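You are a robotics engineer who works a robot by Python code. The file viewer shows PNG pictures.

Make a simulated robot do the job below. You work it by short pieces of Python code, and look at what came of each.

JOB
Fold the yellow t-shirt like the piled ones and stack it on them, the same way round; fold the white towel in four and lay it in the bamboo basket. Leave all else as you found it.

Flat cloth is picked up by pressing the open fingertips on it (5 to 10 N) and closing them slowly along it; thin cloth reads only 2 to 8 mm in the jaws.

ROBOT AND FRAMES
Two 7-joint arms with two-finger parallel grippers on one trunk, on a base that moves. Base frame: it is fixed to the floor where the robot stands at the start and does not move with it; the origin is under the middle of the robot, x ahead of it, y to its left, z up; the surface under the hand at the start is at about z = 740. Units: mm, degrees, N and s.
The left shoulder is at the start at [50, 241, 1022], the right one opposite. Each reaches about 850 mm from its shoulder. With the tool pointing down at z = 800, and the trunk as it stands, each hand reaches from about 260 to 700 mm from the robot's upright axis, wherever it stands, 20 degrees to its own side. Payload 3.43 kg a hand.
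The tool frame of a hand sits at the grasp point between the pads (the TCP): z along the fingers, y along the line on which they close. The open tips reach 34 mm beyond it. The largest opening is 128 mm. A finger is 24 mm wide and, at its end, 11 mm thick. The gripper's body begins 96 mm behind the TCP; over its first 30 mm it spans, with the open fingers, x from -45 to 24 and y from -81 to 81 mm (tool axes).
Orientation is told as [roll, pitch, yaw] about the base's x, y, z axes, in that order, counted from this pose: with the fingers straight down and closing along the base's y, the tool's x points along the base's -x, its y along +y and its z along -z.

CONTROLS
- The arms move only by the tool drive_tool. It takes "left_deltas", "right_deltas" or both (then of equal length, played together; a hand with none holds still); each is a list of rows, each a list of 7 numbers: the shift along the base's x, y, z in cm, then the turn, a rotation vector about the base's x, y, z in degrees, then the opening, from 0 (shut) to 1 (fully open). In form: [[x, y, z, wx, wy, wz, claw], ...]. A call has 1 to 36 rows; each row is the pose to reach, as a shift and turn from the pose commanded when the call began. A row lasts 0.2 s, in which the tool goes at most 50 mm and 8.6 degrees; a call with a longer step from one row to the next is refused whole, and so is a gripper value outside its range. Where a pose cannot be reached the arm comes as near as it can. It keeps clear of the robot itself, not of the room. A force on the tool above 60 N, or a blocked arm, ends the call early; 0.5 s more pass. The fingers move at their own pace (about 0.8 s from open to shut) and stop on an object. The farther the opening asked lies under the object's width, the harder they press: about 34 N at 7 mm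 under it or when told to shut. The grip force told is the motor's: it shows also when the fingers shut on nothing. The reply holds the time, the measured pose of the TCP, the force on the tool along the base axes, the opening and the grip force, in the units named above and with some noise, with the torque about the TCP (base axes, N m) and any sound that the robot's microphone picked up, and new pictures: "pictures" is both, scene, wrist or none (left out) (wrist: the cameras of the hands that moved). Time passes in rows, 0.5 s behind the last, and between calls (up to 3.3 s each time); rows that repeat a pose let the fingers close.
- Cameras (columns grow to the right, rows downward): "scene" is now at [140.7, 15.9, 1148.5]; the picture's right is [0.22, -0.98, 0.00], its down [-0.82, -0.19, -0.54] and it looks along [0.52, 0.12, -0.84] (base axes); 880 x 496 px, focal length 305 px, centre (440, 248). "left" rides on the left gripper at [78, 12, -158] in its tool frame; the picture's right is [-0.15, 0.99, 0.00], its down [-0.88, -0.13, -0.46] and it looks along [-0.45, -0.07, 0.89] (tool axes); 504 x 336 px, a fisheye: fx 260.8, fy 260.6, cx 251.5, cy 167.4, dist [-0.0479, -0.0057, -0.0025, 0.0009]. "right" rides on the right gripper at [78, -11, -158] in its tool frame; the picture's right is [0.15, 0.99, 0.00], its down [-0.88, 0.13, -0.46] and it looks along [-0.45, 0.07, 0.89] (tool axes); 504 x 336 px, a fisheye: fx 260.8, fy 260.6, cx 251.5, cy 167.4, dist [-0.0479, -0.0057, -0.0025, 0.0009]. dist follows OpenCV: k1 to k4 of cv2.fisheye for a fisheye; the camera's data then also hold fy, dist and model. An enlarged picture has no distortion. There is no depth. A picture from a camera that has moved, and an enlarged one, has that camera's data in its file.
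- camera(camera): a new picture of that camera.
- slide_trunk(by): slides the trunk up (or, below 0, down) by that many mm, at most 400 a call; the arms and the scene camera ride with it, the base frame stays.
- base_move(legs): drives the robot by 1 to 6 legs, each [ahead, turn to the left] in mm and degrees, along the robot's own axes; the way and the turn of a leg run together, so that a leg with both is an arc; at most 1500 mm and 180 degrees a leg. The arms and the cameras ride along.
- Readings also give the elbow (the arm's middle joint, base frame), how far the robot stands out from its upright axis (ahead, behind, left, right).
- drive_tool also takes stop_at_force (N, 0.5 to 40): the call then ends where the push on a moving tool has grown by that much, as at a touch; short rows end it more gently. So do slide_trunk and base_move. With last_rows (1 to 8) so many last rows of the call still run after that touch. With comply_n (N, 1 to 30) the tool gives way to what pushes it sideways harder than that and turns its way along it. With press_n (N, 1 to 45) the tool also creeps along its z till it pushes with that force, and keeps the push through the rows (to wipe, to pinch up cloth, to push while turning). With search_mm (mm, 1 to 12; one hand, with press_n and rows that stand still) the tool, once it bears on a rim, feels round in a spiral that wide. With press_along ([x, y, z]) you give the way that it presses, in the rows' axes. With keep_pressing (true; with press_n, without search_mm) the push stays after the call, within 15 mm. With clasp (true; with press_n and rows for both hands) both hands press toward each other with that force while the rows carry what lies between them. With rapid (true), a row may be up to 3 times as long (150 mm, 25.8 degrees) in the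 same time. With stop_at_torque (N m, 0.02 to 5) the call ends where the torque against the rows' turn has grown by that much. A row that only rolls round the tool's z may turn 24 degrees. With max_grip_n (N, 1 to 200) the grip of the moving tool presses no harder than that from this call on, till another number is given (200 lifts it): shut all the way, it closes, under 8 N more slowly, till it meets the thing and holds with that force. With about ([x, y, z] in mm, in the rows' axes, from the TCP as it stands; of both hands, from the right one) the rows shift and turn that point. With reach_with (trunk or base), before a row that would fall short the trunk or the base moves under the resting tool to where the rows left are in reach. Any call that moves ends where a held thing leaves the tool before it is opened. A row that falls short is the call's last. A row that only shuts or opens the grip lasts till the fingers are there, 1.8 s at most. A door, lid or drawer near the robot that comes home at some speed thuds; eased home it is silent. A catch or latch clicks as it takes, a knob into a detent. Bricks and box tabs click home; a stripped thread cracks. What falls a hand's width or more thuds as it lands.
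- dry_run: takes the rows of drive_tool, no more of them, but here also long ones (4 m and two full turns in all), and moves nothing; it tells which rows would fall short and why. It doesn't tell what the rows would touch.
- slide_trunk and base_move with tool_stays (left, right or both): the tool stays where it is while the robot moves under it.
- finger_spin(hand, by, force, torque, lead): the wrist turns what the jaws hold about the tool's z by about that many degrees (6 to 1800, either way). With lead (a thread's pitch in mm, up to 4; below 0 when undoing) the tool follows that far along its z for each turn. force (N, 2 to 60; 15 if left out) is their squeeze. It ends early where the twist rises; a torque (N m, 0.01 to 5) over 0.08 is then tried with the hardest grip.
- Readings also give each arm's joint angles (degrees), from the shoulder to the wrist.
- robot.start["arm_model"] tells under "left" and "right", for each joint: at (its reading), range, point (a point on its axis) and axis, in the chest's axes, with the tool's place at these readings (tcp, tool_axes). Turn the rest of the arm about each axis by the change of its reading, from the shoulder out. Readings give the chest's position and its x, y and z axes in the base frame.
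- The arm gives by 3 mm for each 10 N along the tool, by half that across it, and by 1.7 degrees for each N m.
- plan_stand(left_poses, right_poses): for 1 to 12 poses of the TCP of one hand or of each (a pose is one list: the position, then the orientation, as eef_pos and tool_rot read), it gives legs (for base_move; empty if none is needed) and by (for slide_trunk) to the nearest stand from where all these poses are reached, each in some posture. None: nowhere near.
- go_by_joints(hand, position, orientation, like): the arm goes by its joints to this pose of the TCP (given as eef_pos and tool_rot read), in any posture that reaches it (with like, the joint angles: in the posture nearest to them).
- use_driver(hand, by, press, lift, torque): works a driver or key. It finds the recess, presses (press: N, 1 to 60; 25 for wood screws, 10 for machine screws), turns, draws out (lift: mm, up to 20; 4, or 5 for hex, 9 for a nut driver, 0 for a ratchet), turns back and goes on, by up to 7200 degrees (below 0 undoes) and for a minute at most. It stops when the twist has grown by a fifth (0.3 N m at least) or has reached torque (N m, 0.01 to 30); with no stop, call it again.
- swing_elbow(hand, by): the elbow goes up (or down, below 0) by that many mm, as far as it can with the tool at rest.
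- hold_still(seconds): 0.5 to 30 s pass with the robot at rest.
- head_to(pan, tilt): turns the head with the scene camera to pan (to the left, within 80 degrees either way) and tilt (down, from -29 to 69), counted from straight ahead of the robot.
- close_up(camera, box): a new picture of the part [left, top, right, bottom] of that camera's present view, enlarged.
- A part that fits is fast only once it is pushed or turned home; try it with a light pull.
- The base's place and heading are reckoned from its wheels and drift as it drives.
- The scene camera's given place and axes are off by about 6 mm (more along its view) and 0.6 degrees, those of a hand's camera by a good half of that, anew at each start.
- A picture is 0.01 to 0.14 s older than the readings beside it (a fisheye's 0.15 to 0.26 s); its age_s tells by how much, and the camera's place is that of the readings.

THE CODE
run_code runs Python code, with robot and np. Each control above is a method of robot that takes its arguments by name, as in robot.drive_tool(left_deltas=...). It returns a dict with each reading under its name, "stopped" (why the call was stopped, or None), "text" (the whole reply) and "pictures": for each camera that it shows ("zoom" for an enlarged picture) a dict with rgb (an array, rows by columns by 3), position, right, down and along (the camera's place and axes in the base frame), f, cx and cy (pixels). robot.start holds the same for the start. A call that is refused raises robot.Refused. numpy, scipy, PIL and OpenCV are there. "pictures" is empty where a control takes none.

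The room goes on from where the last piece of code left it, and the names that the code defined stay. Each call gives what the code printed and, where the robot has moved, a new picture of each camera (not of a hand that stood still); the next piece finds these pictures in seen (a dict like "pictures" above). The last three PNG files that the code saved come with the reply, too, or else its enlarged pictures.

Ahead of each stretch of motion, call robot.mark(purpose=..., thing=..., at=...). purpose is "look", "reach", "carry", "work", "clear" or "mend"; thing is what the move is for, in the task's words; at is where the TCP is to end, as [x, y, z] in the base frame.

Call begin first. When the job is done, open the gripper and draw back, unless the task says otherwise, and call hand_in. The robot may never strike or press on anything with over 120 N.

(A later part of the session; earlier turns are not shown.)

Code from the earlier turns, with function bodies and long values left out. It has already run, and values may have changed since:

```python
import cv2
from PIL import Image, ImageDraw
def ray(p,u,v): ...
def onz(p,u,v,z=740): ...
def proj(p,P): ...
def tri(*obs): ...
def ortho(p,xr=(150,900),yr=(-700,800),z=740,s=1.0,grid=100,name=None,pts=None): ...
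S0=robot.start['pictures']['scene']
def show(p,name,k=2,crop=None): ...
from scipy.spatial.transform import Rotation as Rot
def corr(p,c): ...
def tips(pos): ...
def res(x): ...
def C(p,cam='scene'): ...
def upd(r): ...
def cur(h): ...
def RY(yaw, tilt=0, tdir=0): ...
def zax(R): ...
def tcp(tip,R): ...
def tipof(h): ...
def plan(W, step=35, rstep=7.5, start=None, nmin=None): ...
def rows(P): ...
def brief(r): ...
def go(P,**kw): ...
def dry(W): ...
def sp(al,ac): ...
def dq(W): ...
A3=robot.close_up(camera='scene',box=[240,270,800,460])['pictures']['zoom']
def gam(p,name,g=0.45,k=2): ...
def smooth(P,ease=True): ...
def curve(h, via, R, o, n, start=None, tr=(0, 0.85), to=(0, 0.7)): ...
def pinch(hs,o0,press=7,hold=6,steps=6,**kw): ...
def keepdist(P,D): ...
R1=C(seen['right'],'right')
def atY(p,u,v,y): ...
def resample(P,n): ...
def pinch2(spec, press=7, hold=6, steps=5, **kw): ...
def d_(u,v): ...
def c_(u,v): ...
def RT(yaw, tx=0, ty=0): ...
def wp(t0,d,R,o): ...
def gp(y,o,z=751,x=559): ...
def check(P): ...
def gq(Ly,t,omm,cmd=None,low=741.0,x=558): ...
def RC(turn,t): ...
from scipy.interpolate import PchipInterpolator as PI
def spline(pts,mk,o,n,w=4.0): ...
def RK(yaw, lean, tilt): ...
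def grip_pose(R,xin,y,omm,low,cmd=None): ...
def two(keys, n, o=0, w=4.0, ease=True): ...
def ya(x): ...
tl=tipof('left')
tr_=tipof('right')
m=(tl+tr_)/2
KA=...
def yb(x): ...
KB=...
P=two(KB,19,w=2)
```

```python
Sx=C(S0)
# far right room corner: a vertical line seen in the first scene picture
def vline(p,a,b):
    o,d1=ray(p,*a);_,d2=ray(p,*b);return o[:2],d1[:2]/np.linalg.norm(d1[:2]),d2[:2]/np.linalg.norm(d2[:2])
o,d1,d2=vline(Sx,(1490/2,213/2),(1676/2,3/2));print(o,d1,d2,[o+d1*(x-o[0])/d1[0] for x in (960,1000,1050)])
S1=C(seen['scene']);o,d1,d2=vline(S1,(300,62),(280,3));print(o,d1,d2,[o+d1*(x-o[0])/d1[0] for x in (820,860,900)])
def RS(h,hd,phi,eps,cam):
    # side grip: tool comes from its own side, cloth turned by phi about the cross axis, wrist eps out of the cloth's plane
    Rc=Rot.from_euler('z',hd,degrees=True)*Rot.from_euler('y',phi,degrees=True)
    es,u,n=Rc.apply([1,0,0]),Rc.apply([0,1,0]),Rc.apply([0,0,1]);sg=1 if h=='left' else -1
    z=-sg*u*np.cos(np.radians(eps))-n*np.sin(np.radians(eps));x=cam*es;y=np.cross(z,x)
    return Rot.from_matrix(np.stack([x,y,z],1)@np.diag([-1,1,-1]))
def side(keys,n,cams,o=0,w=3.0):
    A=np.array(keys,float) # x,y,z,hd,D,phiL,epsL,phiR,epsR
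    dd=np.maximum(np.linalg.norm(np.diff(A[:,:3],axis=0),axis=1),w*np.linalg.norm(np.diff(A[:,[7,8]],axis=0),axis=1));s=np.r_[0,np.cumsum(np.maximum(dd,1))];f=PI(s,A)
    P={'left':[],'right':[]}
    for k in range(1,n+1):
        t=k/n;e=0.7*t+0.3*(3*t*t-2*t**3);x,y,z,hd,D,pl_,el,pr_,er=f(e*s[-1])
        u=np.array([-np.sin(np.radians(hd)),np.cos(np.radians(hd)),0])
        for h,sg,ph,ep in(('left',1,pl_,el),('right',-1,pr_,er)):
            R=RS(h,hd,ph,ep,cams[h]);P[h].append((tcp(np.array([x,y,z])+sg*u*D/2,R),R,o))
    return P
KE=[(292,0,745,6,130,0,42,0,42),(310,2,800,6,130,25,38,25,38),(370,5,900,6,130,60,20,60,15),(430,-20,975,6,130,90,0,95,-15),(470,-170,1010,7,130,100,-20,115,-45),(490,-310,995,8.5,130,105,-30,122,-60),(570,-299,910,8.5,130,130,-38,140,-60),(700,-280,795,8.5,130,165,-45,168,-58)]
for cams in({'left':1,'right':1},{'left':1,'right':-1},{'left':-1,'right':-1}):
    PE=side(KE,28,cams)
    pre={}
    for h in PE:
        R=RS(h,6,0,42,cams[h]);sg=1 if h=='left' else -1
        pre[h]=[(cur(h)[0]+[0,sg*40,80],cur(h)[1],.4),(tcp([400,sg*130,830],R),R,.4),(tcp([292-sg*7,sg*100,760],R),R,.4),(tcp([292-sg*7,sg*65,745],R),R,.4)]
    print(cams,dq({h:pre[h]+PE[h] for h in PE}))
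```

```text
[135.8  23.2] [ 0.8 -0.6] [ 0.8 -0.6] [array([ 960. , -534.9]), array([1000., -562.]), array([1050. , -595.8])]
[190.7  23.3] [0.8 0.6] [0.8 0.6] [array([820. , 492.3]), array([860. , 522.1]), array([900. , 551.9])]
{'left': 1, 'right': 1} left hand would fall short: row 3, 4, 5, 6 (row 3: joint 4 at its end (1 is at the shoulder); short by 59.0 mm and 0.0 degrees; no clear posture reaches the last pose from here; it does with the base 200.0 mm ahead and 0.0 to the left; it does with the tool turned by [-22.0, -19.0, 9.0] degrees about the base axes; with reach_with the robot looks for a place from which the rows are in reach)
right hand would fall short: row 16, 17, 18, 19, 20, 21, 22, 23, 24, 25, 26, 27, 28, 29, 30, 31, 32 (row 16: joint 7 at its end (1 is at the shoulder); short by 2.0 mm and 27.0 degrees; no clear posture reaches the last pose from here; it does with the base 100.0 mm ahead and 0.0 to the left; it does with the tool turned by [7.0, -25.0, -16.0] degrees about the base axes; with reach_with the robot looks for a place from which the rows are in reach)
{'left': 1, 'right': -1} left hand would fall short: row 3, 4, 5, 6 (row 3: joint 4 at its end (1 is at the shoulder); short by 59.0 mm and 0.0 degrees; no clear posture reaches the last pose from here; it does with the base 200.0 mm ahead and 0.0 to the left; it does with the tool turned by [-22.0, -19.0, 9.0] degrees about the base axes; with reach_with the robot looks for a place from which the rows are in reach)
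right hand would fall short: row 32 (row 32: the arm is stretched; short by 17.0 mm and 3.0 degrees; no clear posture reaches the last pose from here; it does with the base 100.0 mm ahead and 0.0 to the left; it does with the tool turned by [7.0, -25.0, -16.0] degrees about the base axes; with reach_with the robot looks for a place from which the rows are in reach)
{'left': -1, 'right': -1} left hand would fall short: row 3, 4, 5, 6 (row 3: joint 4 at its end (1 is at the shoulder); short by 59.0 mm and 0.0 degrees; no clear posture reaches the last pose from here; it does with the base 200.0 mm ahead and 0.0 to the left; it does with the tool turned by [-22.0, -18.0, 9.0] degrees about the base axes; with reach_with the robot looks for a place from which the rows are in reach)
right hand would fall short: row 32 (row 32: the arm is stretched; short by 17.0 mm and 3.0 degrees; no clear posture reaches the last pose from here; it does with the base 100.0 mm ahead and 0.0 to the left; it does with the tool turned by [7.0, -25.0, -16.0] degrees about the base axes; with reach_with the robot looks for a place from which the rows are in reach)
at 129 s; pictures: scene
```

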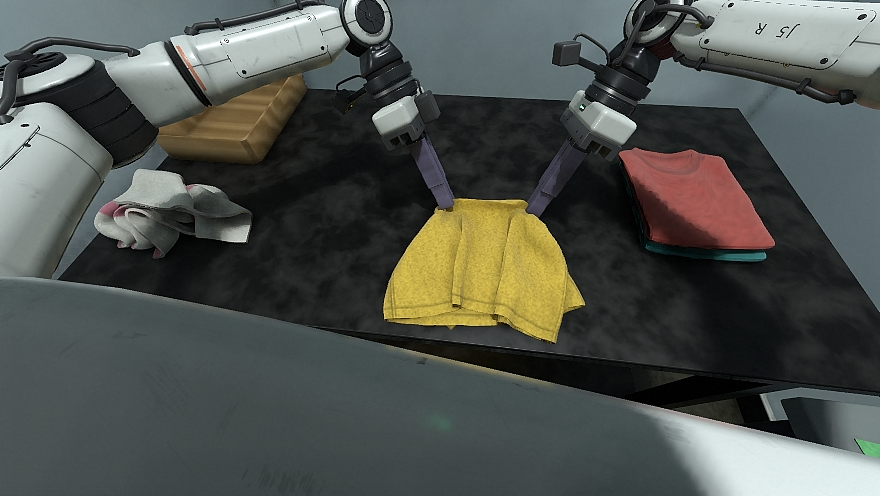

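```python
for z in (0,80):
    print(z,[onz(C(A3),u/2,v/2,z).round() for u,v in[(1600,573),(1690,797),(1612,571),(1703,797)]])
print('R1 baseboard?');show(R1,'a.png',2)
Zw=C(robot.close_up(camera='scene',box=[700,300,880,470])['pictures']['zoom']);gam(Zw,'b.png',0.6,1)
```

```text
0 [array([ 605., -972.,    0.]), array([ 388., -994.,    0.]), array([ 610., -986.,    0.]), array([  391., -1006.,     0.])]
80 [array([ 573., -904.,   80.]), array([ 371., -923.,   80.]), array([ 577., -916.,   80.]), array([ 373., -935.,   80.])]
R1 baseboard?
at 129 s; pictures: a.png, b.png
```

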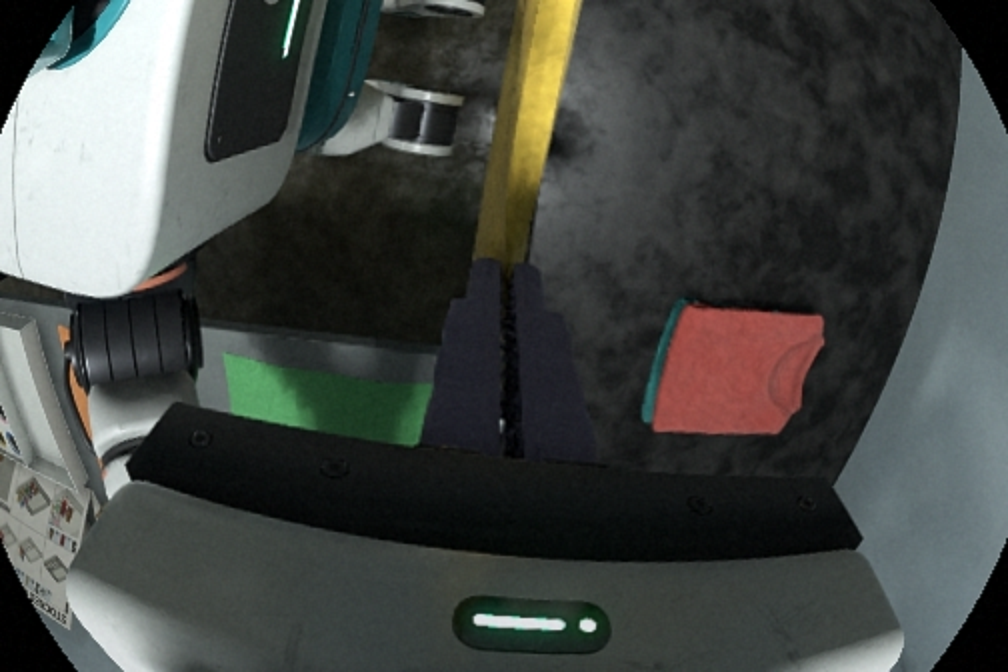

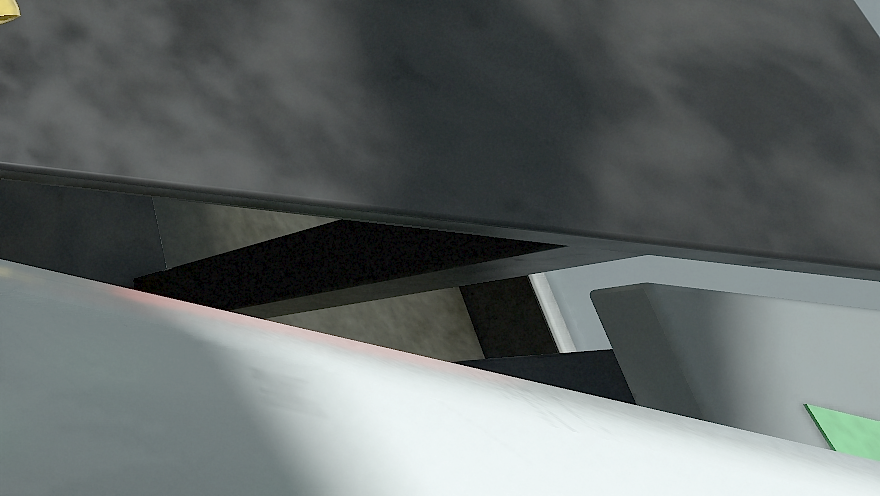

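```python
Zl=C(robot.close_up(camera='left',box=[55,50,215,190])['pictures']['zoom'],'left')
Zr=C(robot.close_up(camera='right',box=[70,60,230,210])['pictures']['zoom'],'right')
Z=C(robot.close_up(camera='scene',box=[370,255,600,355])['pictures']['zoom'])
show(Zl,'a.png',2);show(Zr,'b.png',2);show(Z,'c.png',2)
```

```text
at 129 s; pictures: a.png, b.png, c.png
```

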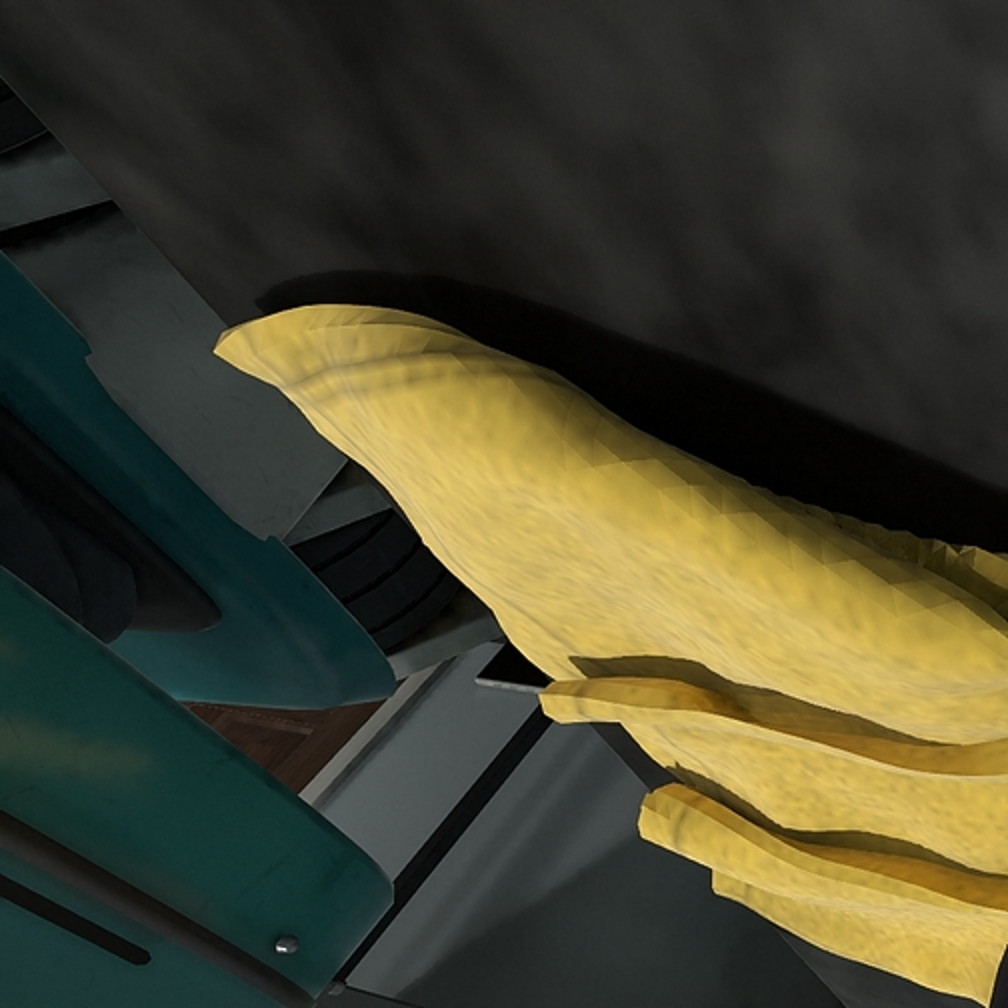

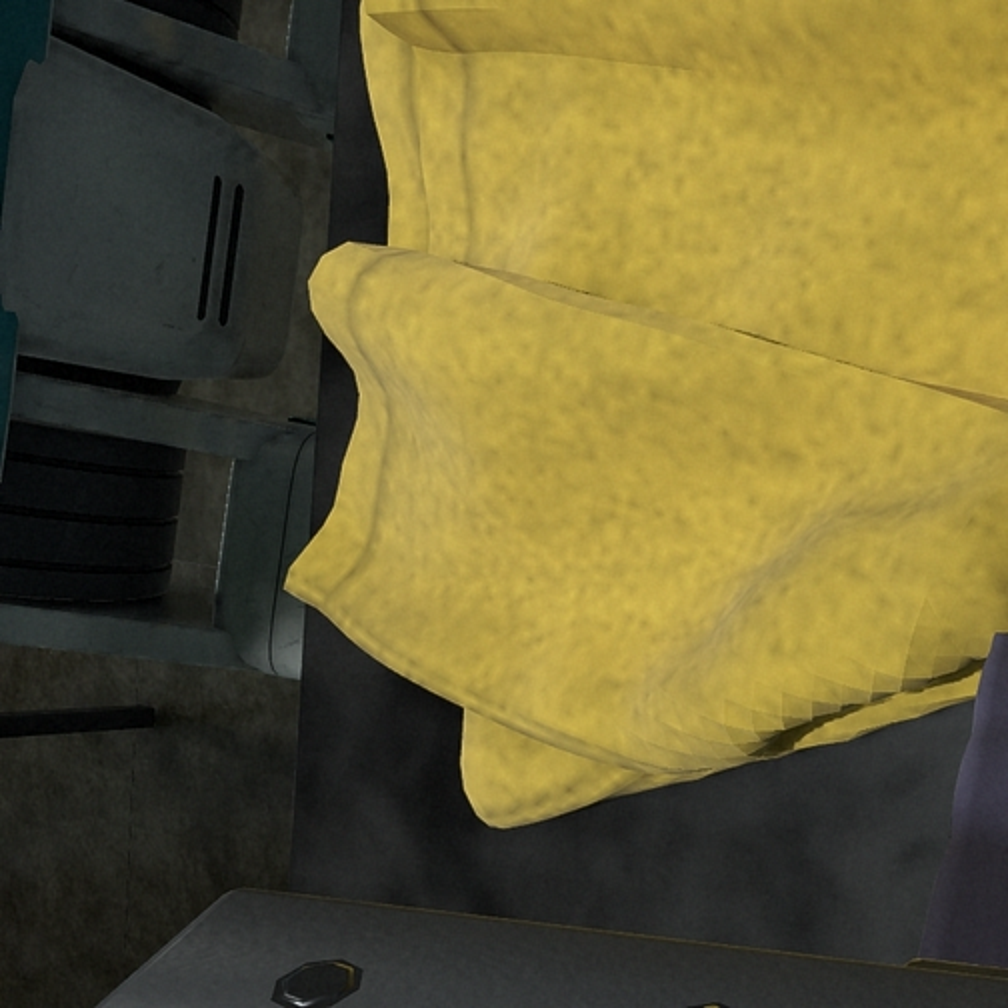

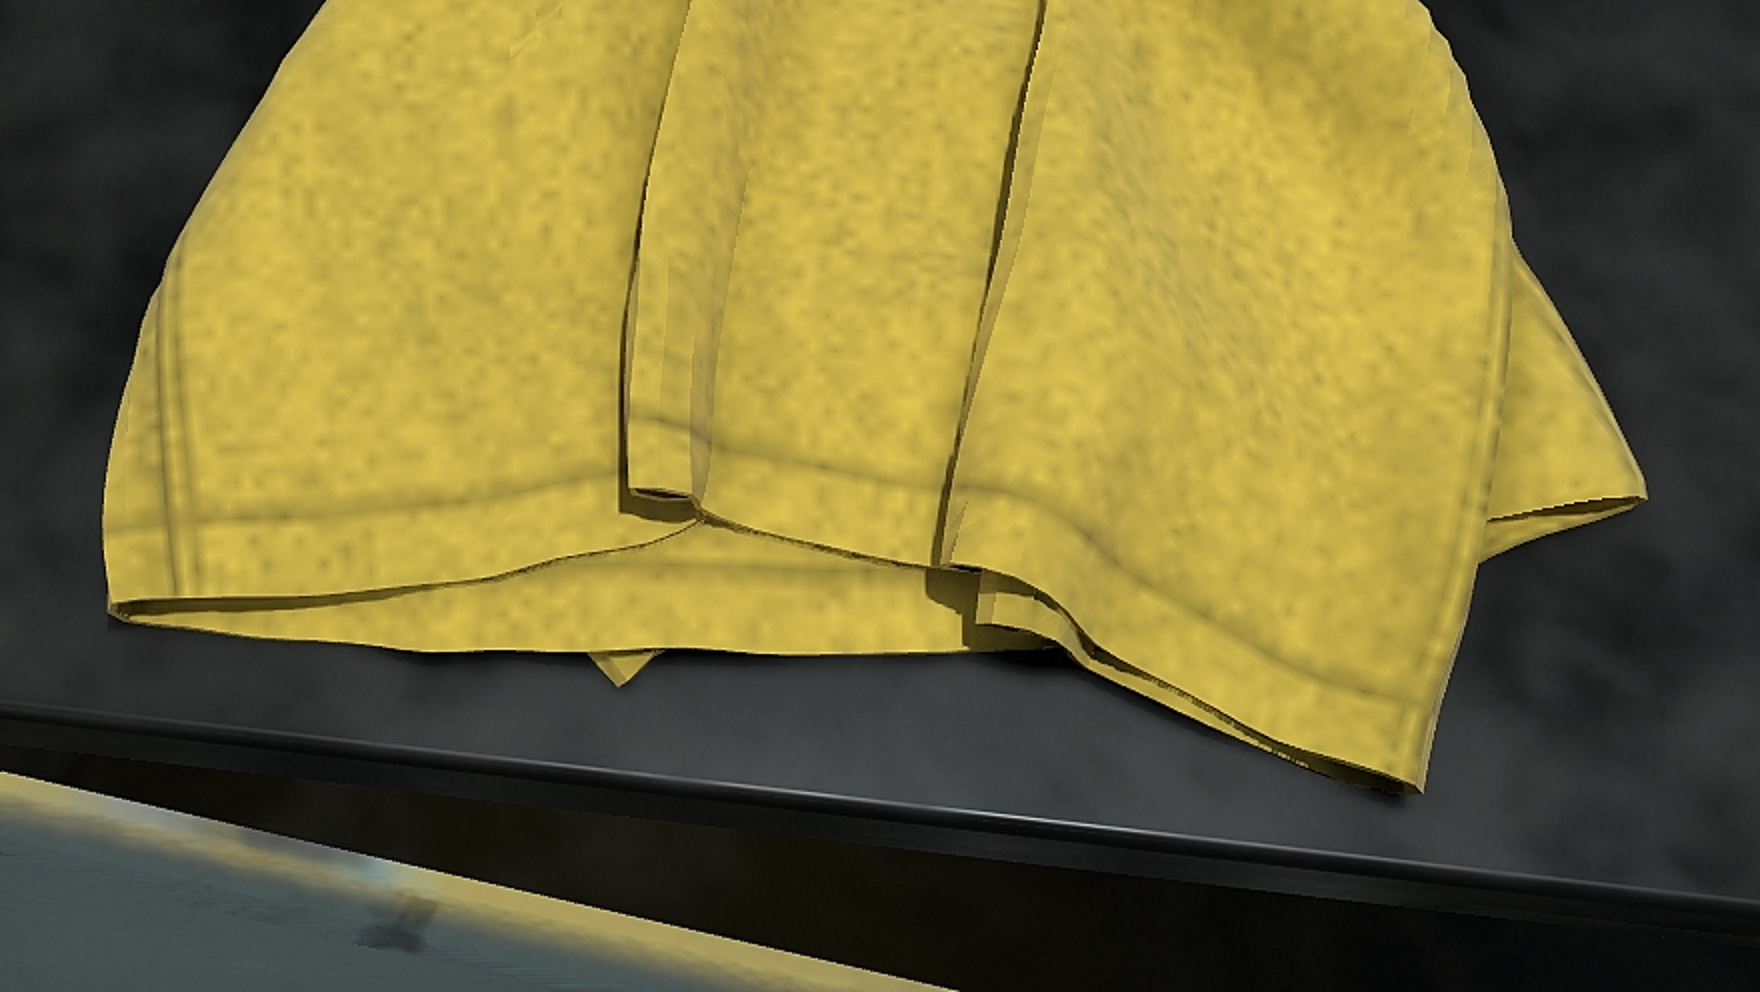

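```python
tl=tipof('left');tr_=tipof('right');rL=cur('left')[1];rR=cur('right')[1]
sh=np.array([45,4,0])
P={h:[wp(t0,sh*0.2,R,0),wp(t0,sh*0.6,R,0),wp(t0,sh,R,0),wp(t0,sh+[1,0,1],R,0.14),wp(t0,sh+[3,0,3],R,0.26),wp(t0,sh+[5,0,8],R,0.26)] for h,t0,R in(('left',tl,rL),('right',tr_,rR))}
Rc=RY(-176)
gl=tcp([374,130,768],Rc);gr=tcp([391,-76,768],Rc)
P['left']+=curve('left',[P['left'][-1][0]+[10,20,70],gl+[10,0,90],gl],Rc,0.25,16,start=P['left'][-1],tr=(0.05,0.95))
P['right']+=curve('right',[P['right'][-1][0]+[10,-20,70],gr+[10,0,90],gr],Rc,0.25,16,start=P['right'][-1],tr=(0.05,0.95))
if check(P):
    robot.mark(purpose='mend',thing='yellow t-shirt',at=[float(x) for x in gl])
    r=go(P)
    ortho(C(seen['left'],'left') if False else C(robot.close_up(camera='left',box=[170,60,340,200])['pictures']['zoom'],'left'),name='o1.png',z=746,xr=(320,460),yr=(60,200),s=5,grid=20)
    ortho(C(robot.close_up(camera='right',box=[170,60,340,200])['pictures']['zoom'],'right'),name='o2.png',z=746,xr=(320,460),yr=(-150,-10),s=5,grid=20)
```

```text
left 22 max step 20.4 max turn 6.9
right 22 max step 20.3 max turn 6.4
every row is in reach
stopped: None t 133.4
left [374.3, 129.7, 802.6] [0.4, -0.2, -176.0] F [-0.4, 3.7, 1.0] open 33.1 grip 0.0 elbow [351.0, 431.0, 1023.0] q [89.6, 41.3, -86.1, 130.5, 92.2, -92.5, -86.7]
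right [391.5, -76.3, 802.4] [0.0, -0.1, -176.2] F [1.4, 0.2, 1.7] open 33.6 grip 0.1 elbow [329.0, -300.0, 1230.0] q [135.2, 13.6, -132.5, 121.9, -57.6, 48.4, 74.6]
left joints allow a turn about the tool's z of: [80.0, -260.0] | right joints allow a turn about the tool's z of: [120.0, -260.0] | robot x, y, heading: [55.5, 0.5, 0.0] | chest position: [55.0, 0.0, 1023.0] | stops so far: 1
at 133 s; pictures: scene, right, left, o1.png, o2.png
```

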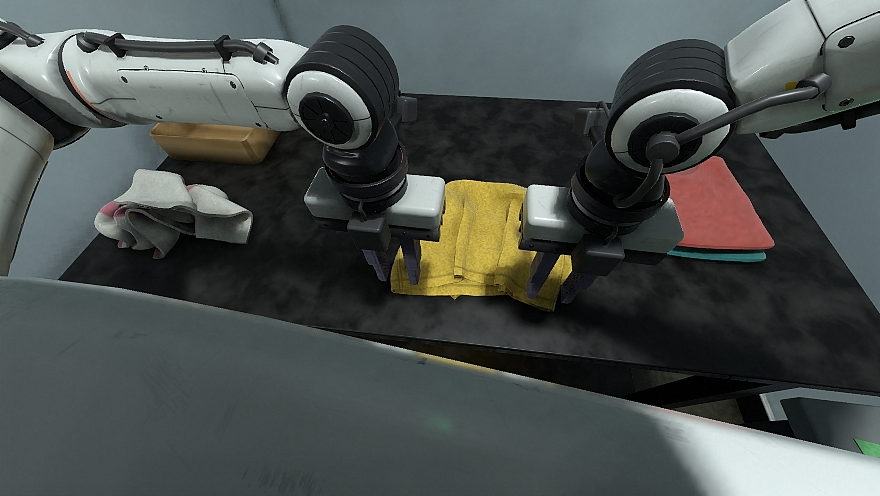

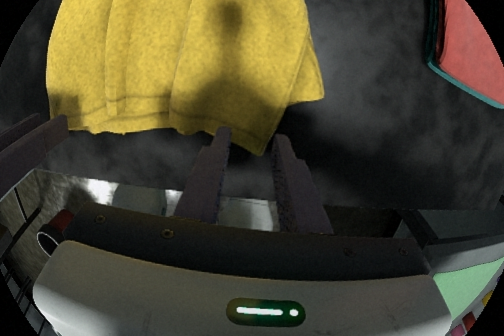

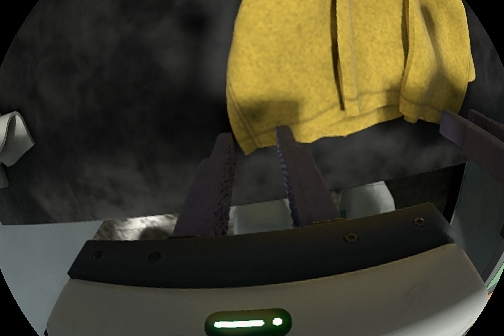

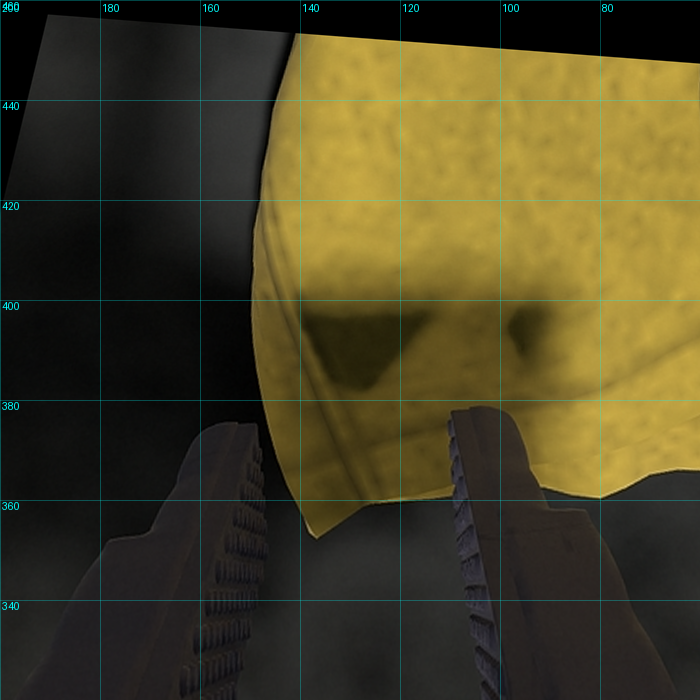

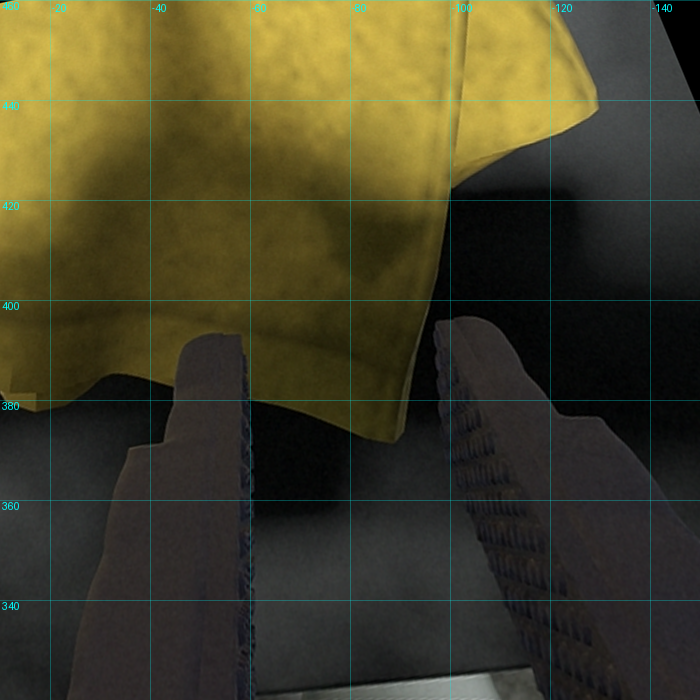

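```python
def pinch3(spec,press=7,hold=5,steps=4,**kw):
    # spec: hand -> (opening, shift); the shift (with its descent) is made over the first rows
    a={}
    for h,(o0,sh) in spec.items():
        os_=[o0]*hold+list(np.linspace(o0,0.11,steps+1)[1:])+[0,0]
        a[h+'_deltas']=[[*(np.array(sh,float)/10*min(1,(i+1)/2)).tolist(),0,0,0,float(o)] for i,o in enumerate(os_)]
    r=upd(robot.drive_tool(**a,press_n=press,**kw));brief(r);return r
robot.mark(purpose='mend',thing='yellow t-shirt',at=[373.,123.,776.])
r=pinch3({'left':(0.25,(-1,-7,-17)),'right':(0.25,(-1,6,-17))},hold=7)
```

```text
stopped: None t 138.4
left [373.0, 122.7, 776.9] [0.4, 0.1, -175.9] F [-2.7, 2.6, 6.6] open 2.1 grip 34.7 elbow [355.0, 424.0, 1008.0] q [86.6, 39.8, -88.7, 130.4, 87.3, -90.6, -85.4]
right [390.4, -69.6, 777.9] [-0.3, 0.1, -176.0] F [0.9, 2.5, 6.5] open 1.7 grip 33.5 elbow [341.0, -283.0, 1220.0] q [132.5, 10.5, -134.4, 121.6, -60.8, 44.3, 77.5]
left joints allow a turn about the tool's z of: [80.0, -260.0] | right joints allow a turn about the tool's z of: [110.0, -260.0] | robot x, y, heading: [55.5, 0.5, 0.0] | chest position: [54.6, 0.2, 1023.0] | stops so far: 1
at 138 s; pictures: scene, right, left
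```

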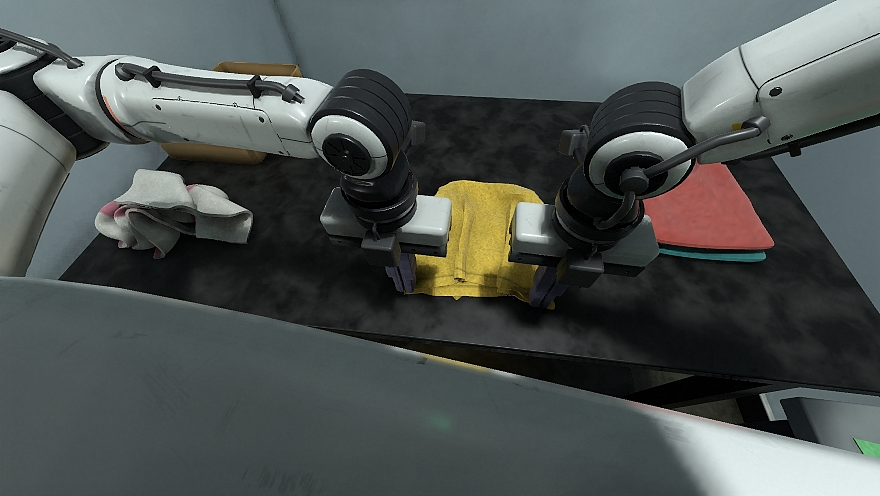

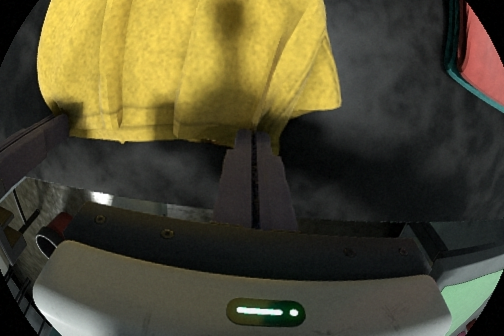

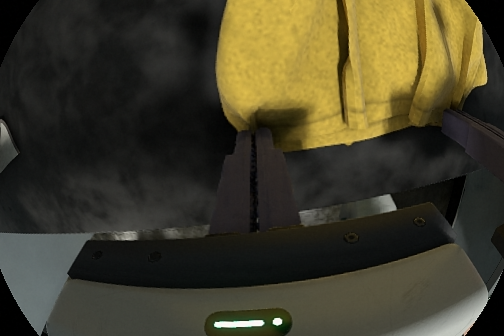

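```python
def RH(hd,tilt,lean,base=-180):
    # closing axis across the heading; tilt: fingers ahead; lean: fingers to the left
    return Rot.from_euler('z',hd,degrees=True)*Rot.from_rotvec([0,-np.radians(tilt),0])*Rot.from_rotvec([np.radians(lean),0,0])*Rot.from_euler('z',base,degrees=True)
def two2(keys,n,mk=RH,o=0,w=4.0):
    # keys: x,y,z,heading,spacing,tiltL,tiltR,leanL,leanR
    A=np.array(keys,float)
    dd=np.maximum(np.linalg.norm(np.diff(A[:,:3],axis=0),axis=1),w*np.abs(np.diff(A[:,[3,5,6,7,8]],axis=0)).max(1));s=np.r_[0,np.cumsum(np.maximum(dd,1))];f=PI(s,A)
    P={'left':[],'right':[]}
    for k in range(1,n+1):
        t=k/n;e=0.55*t+0.45*(3*t*t-2*t**3);x,y,z,hd,D,tL,tR,ll,lr=f(e*s[-1])
        u=np.array([-np.sin(np.radians(hd)),np.cos(np.radians(hd)),0])
        for h,sg,tt,ln in(('left',1,tL,ll),('right',-1,tR,lr)):
            R=mk(hd,tt,ln);P[h].append((tcp(np.array([x,y,z])+sg*u*D/2,R),R,o))
    return P
tl=tipof('left');tr_=tipof('right');m=(tl+tr_)/2;print(m,np.linalg.norm(tl-tr_))
K1=[(*m,5,193,0,0,0,0),(m[0]+3,m[1],790,5,215,0,0,0,0),(m[0]+25,m[1]+2,880,6,252,4,4,0,0),(450,35,1000,7,262,14,14,0,0),(540,52,1130,10,262,34,34,0,0),(660,72,1195,13,262,52,54,0,5),(775,98,1190,14,262,62,66,0,8)]
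def yc(x): return 98+(x-775)*0.249
K2=[K1[-1]]+[(x,yc(x),z,14,262,a,b,0,l) for x,z,a,b,l in[(772,1165,61,65,8),(740,1138,56,60,7),(690,1095,48,52,6),(620,1025,38,40,4),(550,950,28,28,2),(480,870,18,18,0),(420,800,10,10,0),(385,765,6,6,0),(372,752,4,4,0)]]
P1=two2(K1,24);P2=two2(K2,24,w=2)
print(dq({h:P1[h][1::2]+P2[h] for h in P1}))
```

```text
[381.8  26.5 743.4] 192.6729926340869
every row is in reach
at 138 s; pictures: scene
```

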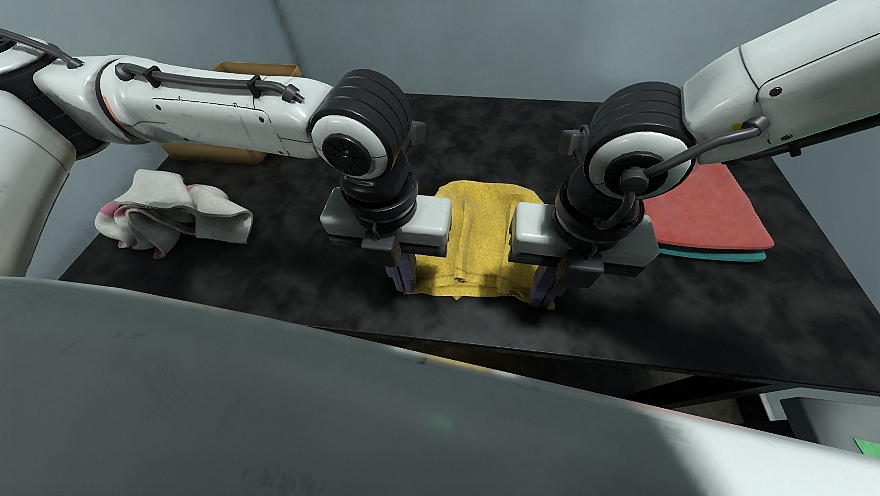

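```python
K1=[(*m,5,193,0,0,0,0),(m[0]+3,m[1],790,5,215,0,0,0,0),(m[0]+25,m[1]+2,880,6,252,4,4,0,0),(450,35,1000,7,262,14,14,0,0),(545,52,1130,10,262,36,36,0,0),(675,75,1195,13,262,57,59,0,5),(805,105,1190,14,262,70,76,0,10)]
K2=[K1[-1]]+[(x,yc(x),z,14,262,a,b,0,l) for x,z,a,b,l in[(803,1168,69,75,10),(765,1140,62,67,8),(705,1098,52,56,6),(625,1028,40,42,4),(548,950,28,28,2),(470,868,18,18,0),(408,800,10,10,0),(372,765,5,5,0),(358,752,3,3,0)]]
P1=two2(K1,25);P2=two2(K2,24,w=2)
t=dq({h:P1[h][1::2]+P2[h] for h in P1});print(t)
if t.startswith('every') and check(P1):
    robot.mark(purpose='mend',thing='yellow t-shirt',at=[float(x) for x in P1['right'][-1][0]])
    r=go(P1)
    Z=C(robot.close_up(camera='scene',box=[300,0,600,170])['pictures']['zoom'])
```

```text
every row is in reach
left 25 max step 33.2 max turn 5.2
right 25 max step 34.6 max turn 5.7
every row is in reach
stopped: None t 143.9
left [741.9, 224.8, 1199.3] [-0.1, 70.1, -166.4] F [-3.7, 2.9, 2.1] open 1.9 grip 34.3 elbow [326.0, 378.0, 1192.0] q [128.3, 29.8, -101.0, 78.2, 58.5, -71.1, -114.6]
right [806.5, -35.7, 1194.8] [-9.0, 75.8, -165.3] F [2.6, 0.0, 2.3] open 1.7 grip 33.8 elbow [354.0, -297.0, 1200.0] q [127.3, 13.7, -116.1, 57.2, -83.9, 25.5, 35.3]
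left joints allow a turn about the tool's z of: [60.0, -350.0] | right joints allow a turn about the tool's z of: [160.0, -200.0] | robot x, y, heading: [55.5, 0.5, 0.0] | chest position: [55.0, 0.1, 1021.9] | stops so far: 1
at 144 s; pictures: scene, right, left, 221_zoom.png
```

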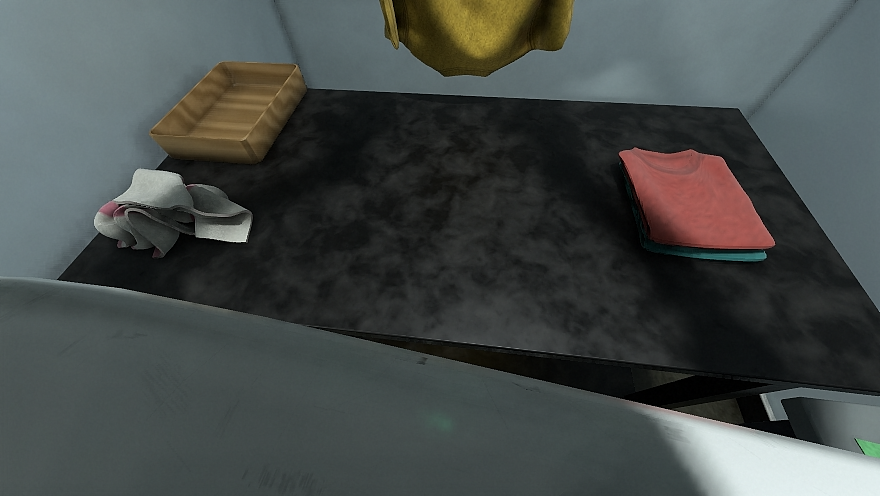

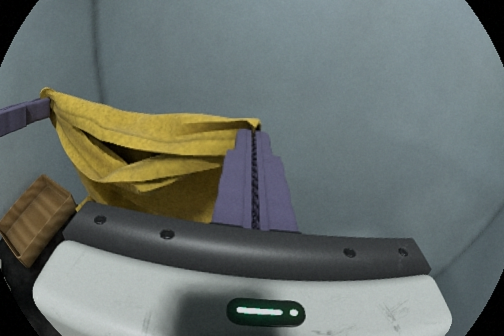

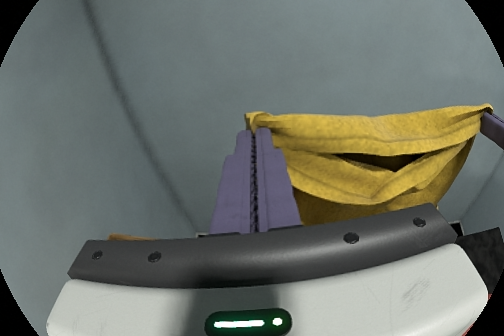

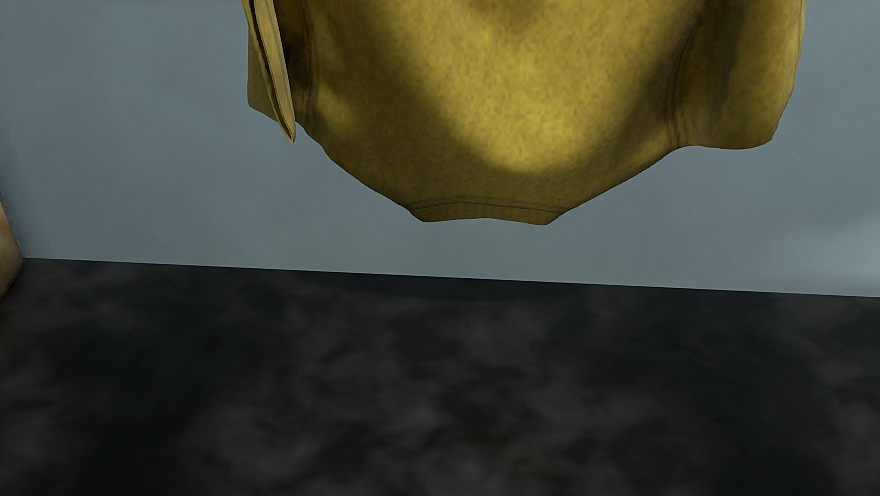

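```python
def onplane(p,u,v,pt,nrm):
    o,d=ray(p,u,v);return o+d*((np.array(pt)-o)@nrm)/(d@nrm)
nf=np.array([np.cos(np.radians(14)),np.sin(np.radians(14)),0])
for off in (-20,0,20,40):
    print(off,[onplane(Z,u,v,np.array([805,105,0])+nf*off,nf).round() for u,v in[(425,221),(547,224),(293,141),(250,105),(770,142)]])
Zu=C(robot.close_up(camera='scene',box=[330,0,630,20])['pictures']['zoom'])
Zr=C(robot.close_up(camera='right',box=[30,75,280,235])['pictures']['zoom'],'right');show(Zr,'a.png',2);show(Zu,'b.png',1)
```

```text
-20 [array([773., 151., 839.]), array([793.,  72., 834.]), array([753., 229., 890.]), array([748., 251., 910.]), array([825., -57., 880.])]
0 [array([792., 155., 828.]), array([813.,  74., 824.]), array([772., 236., 881.]), array([767., 259., 902.]), array([846., -60., 871.])]
20 [array([812., 160., 818.]), array([833.,  76., 813.]), array([791., 243., 872.]), array([785., 267., 894.]), array([867., -62., 862.])]
40 [array([832., 164., 807.]), array([853.,  77., 802.]), array([810., 250., 863.]), array([804., 274., 886.]), array([889., -65., 852.])]
at 148 s; pictures: a.png, b.png
```

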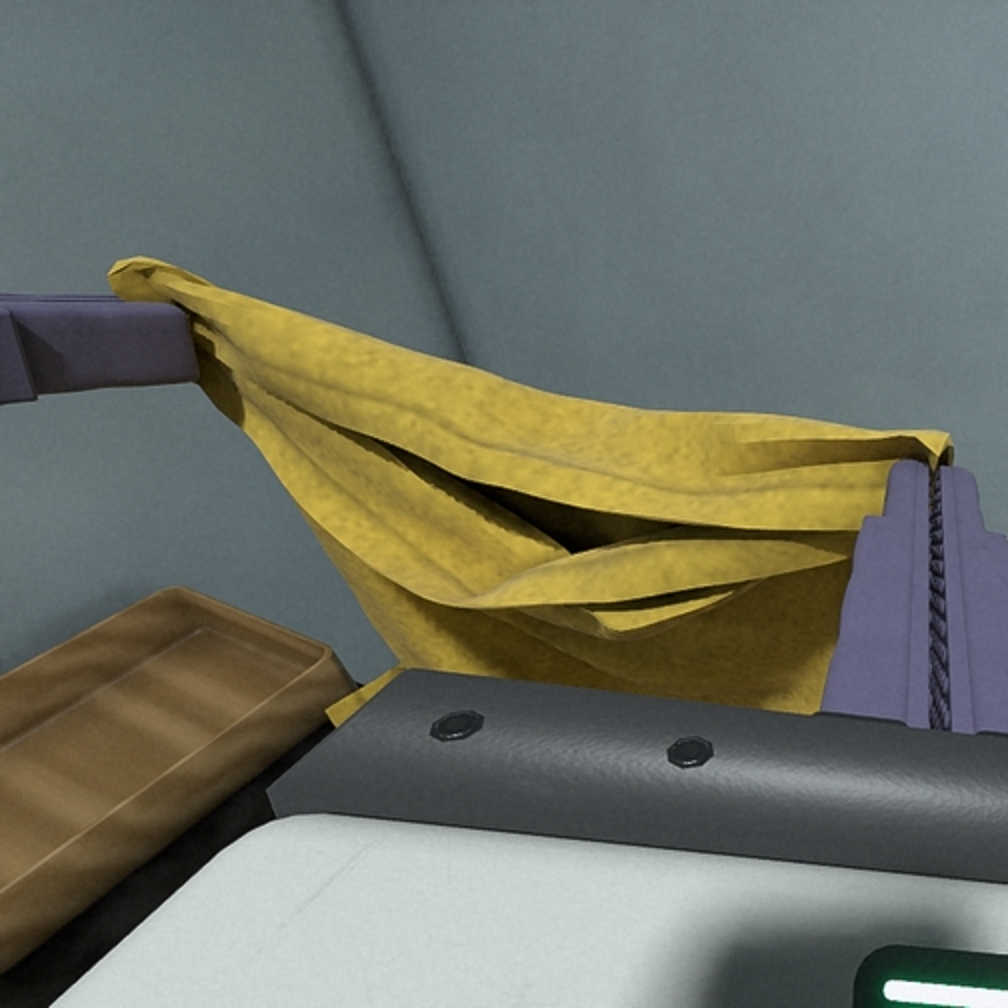

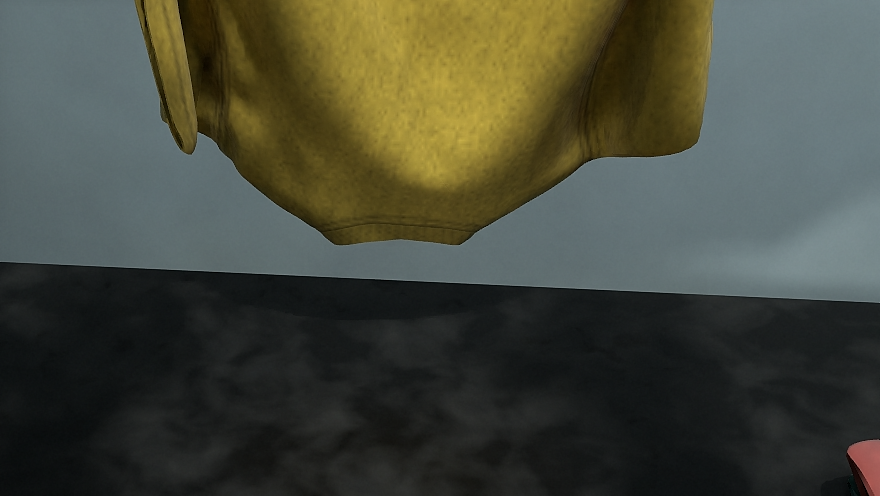

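```python
K2=[K1[-1]]+[(x,y,z,14,266,a,b,0,l) for x,y,z,a,b,l in[(800,135,1172,68,76,17),(785,148,1150,65,74,19),(752,135,1124,60,66,16),(700,100,1085,52,56,10),(625,60,1020,40,42,4),(548,38,945,28,28,2),(470,22,865,18,18,0),(408,7,800,10,10,0),(372,-2,765,5,5,0),(358,-6,752,3,3,0)]]
P2=two2(K2,27,w=2)
if check(P2):
    robot.mark(purpose='mend',thing='yellow t-shirt',at=[float(x) for x in P2['right'][-1][0]])
    r=go(P2)
    Z=C(robot.close_up(camera='scene',box=[330,90,640,340])['pictures']['zoom'])
    ortho(Z,name='o1.png',z=745,xr=(290,860),yr=(-220,400),s=1.7,grid=50)
```

```text
left 27 max step 28.7 max turn 3.4
right 27 max step 28.4 max turn 4.9
every row is in reach
stopped: None t 156.9
left [324.5, 122.5, 786.3] [-0.4, 2.8, -166.1] F [-0.6, -0.3, 0.6] open 1.7 grip 34.0 elbow [358.0, 407.0, 1094.0] q [107.2, 35.7, -105.8, 140.8, 92.3, -77.4, -62.9]
right [387.9, -135.8, 787.1] [0.2, 2.7, -166.1] F [2.0, 0.0, 0.8] open 1.7 grip 34.1 elbow [330.0, -397.0, 1168.0] q [125.5, 33.1, -127.1, 130.8, -78.8, 59.4, 71.8]
left joints allow a turn about the tool's z of: [110.0, -230.0] | right joints allow a turn about the tool's z of: [110.0, -240.0] | robot x, y, heading: [55.5, 0.5, 0.0] | chest position: [55.0, 0.1, 1021.6] | stops so far: 1
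at 157 s; pictures: scene, right, left, o1.png
```

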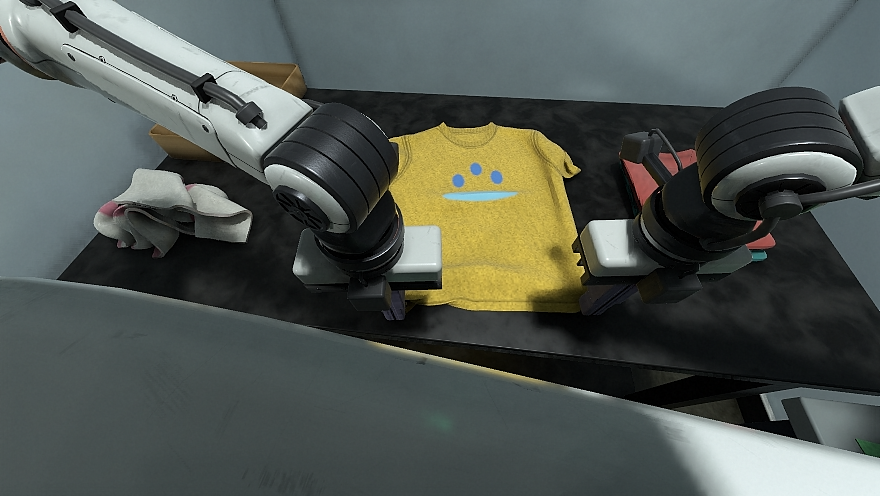

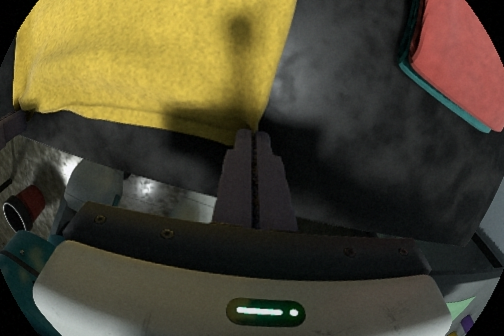

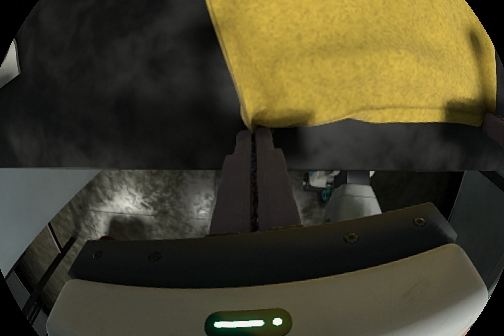

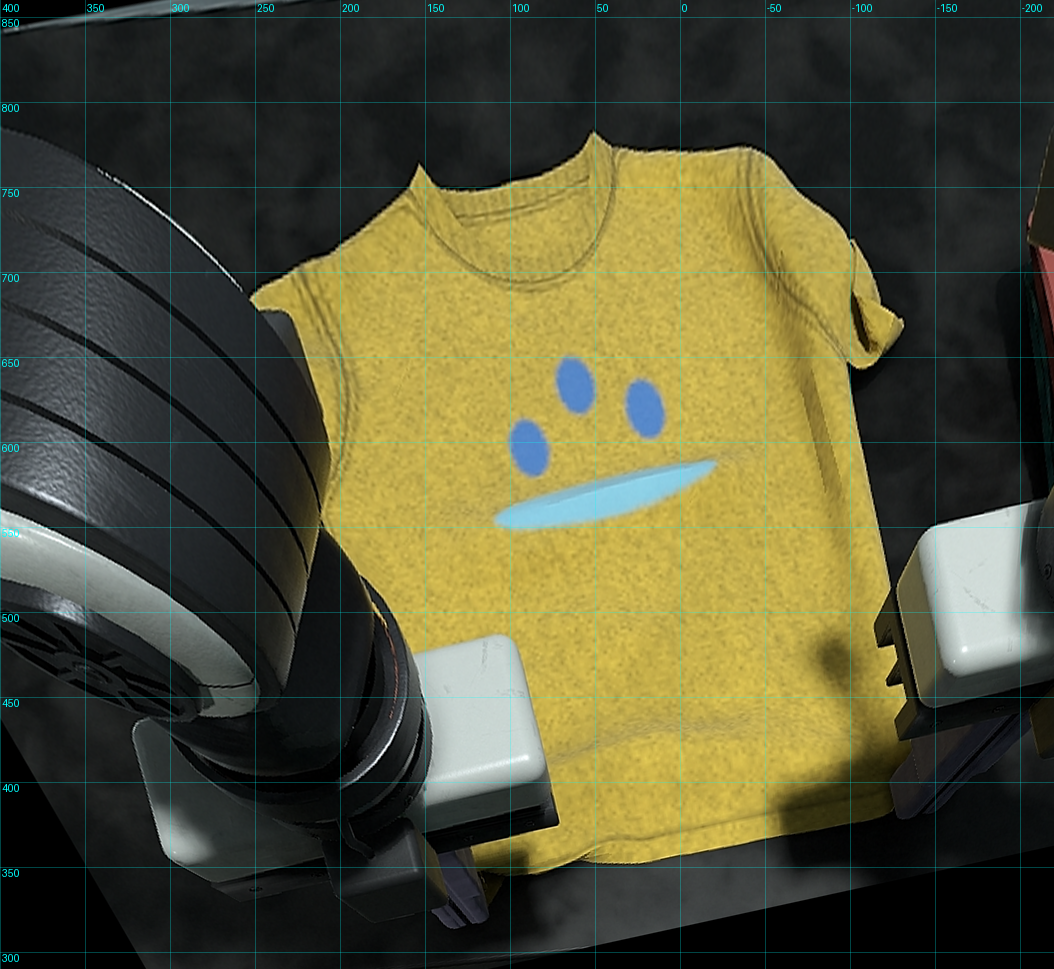

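```python
Za=C(robot.close_up(camera='scene',box=[385,250,600,325])['pictures']['zoom'])
Zr=C(robot.close_up(camera='right',box=[0,0,290,160])['pictures']['zoom'],'right')
Zl=C(robot.close_up(camera='left',box=[190,0,500,150])['pictures']['zoom'],'left')
def contrast(p,name,k=2,lo=60,hi=230):
    g=p['rgb'][...,0].astype(np.float32);g=cv2.GaussianBlur(g,(0,0),2.0);g=np.clip((g-lo)/(hi-lo),0,1)*255
    Image.fromarray(g.astype(np.uint8)).resize((g.shape[1]*k,g.shape[0]*k),Image.BICUBIC).save(name)
show(Za,'a.png',2);show(Zr,'b.png',2);show(Zl,'c.png',2)
```

```text
at 157 s; pictures: a.png, b.png, c.png
```

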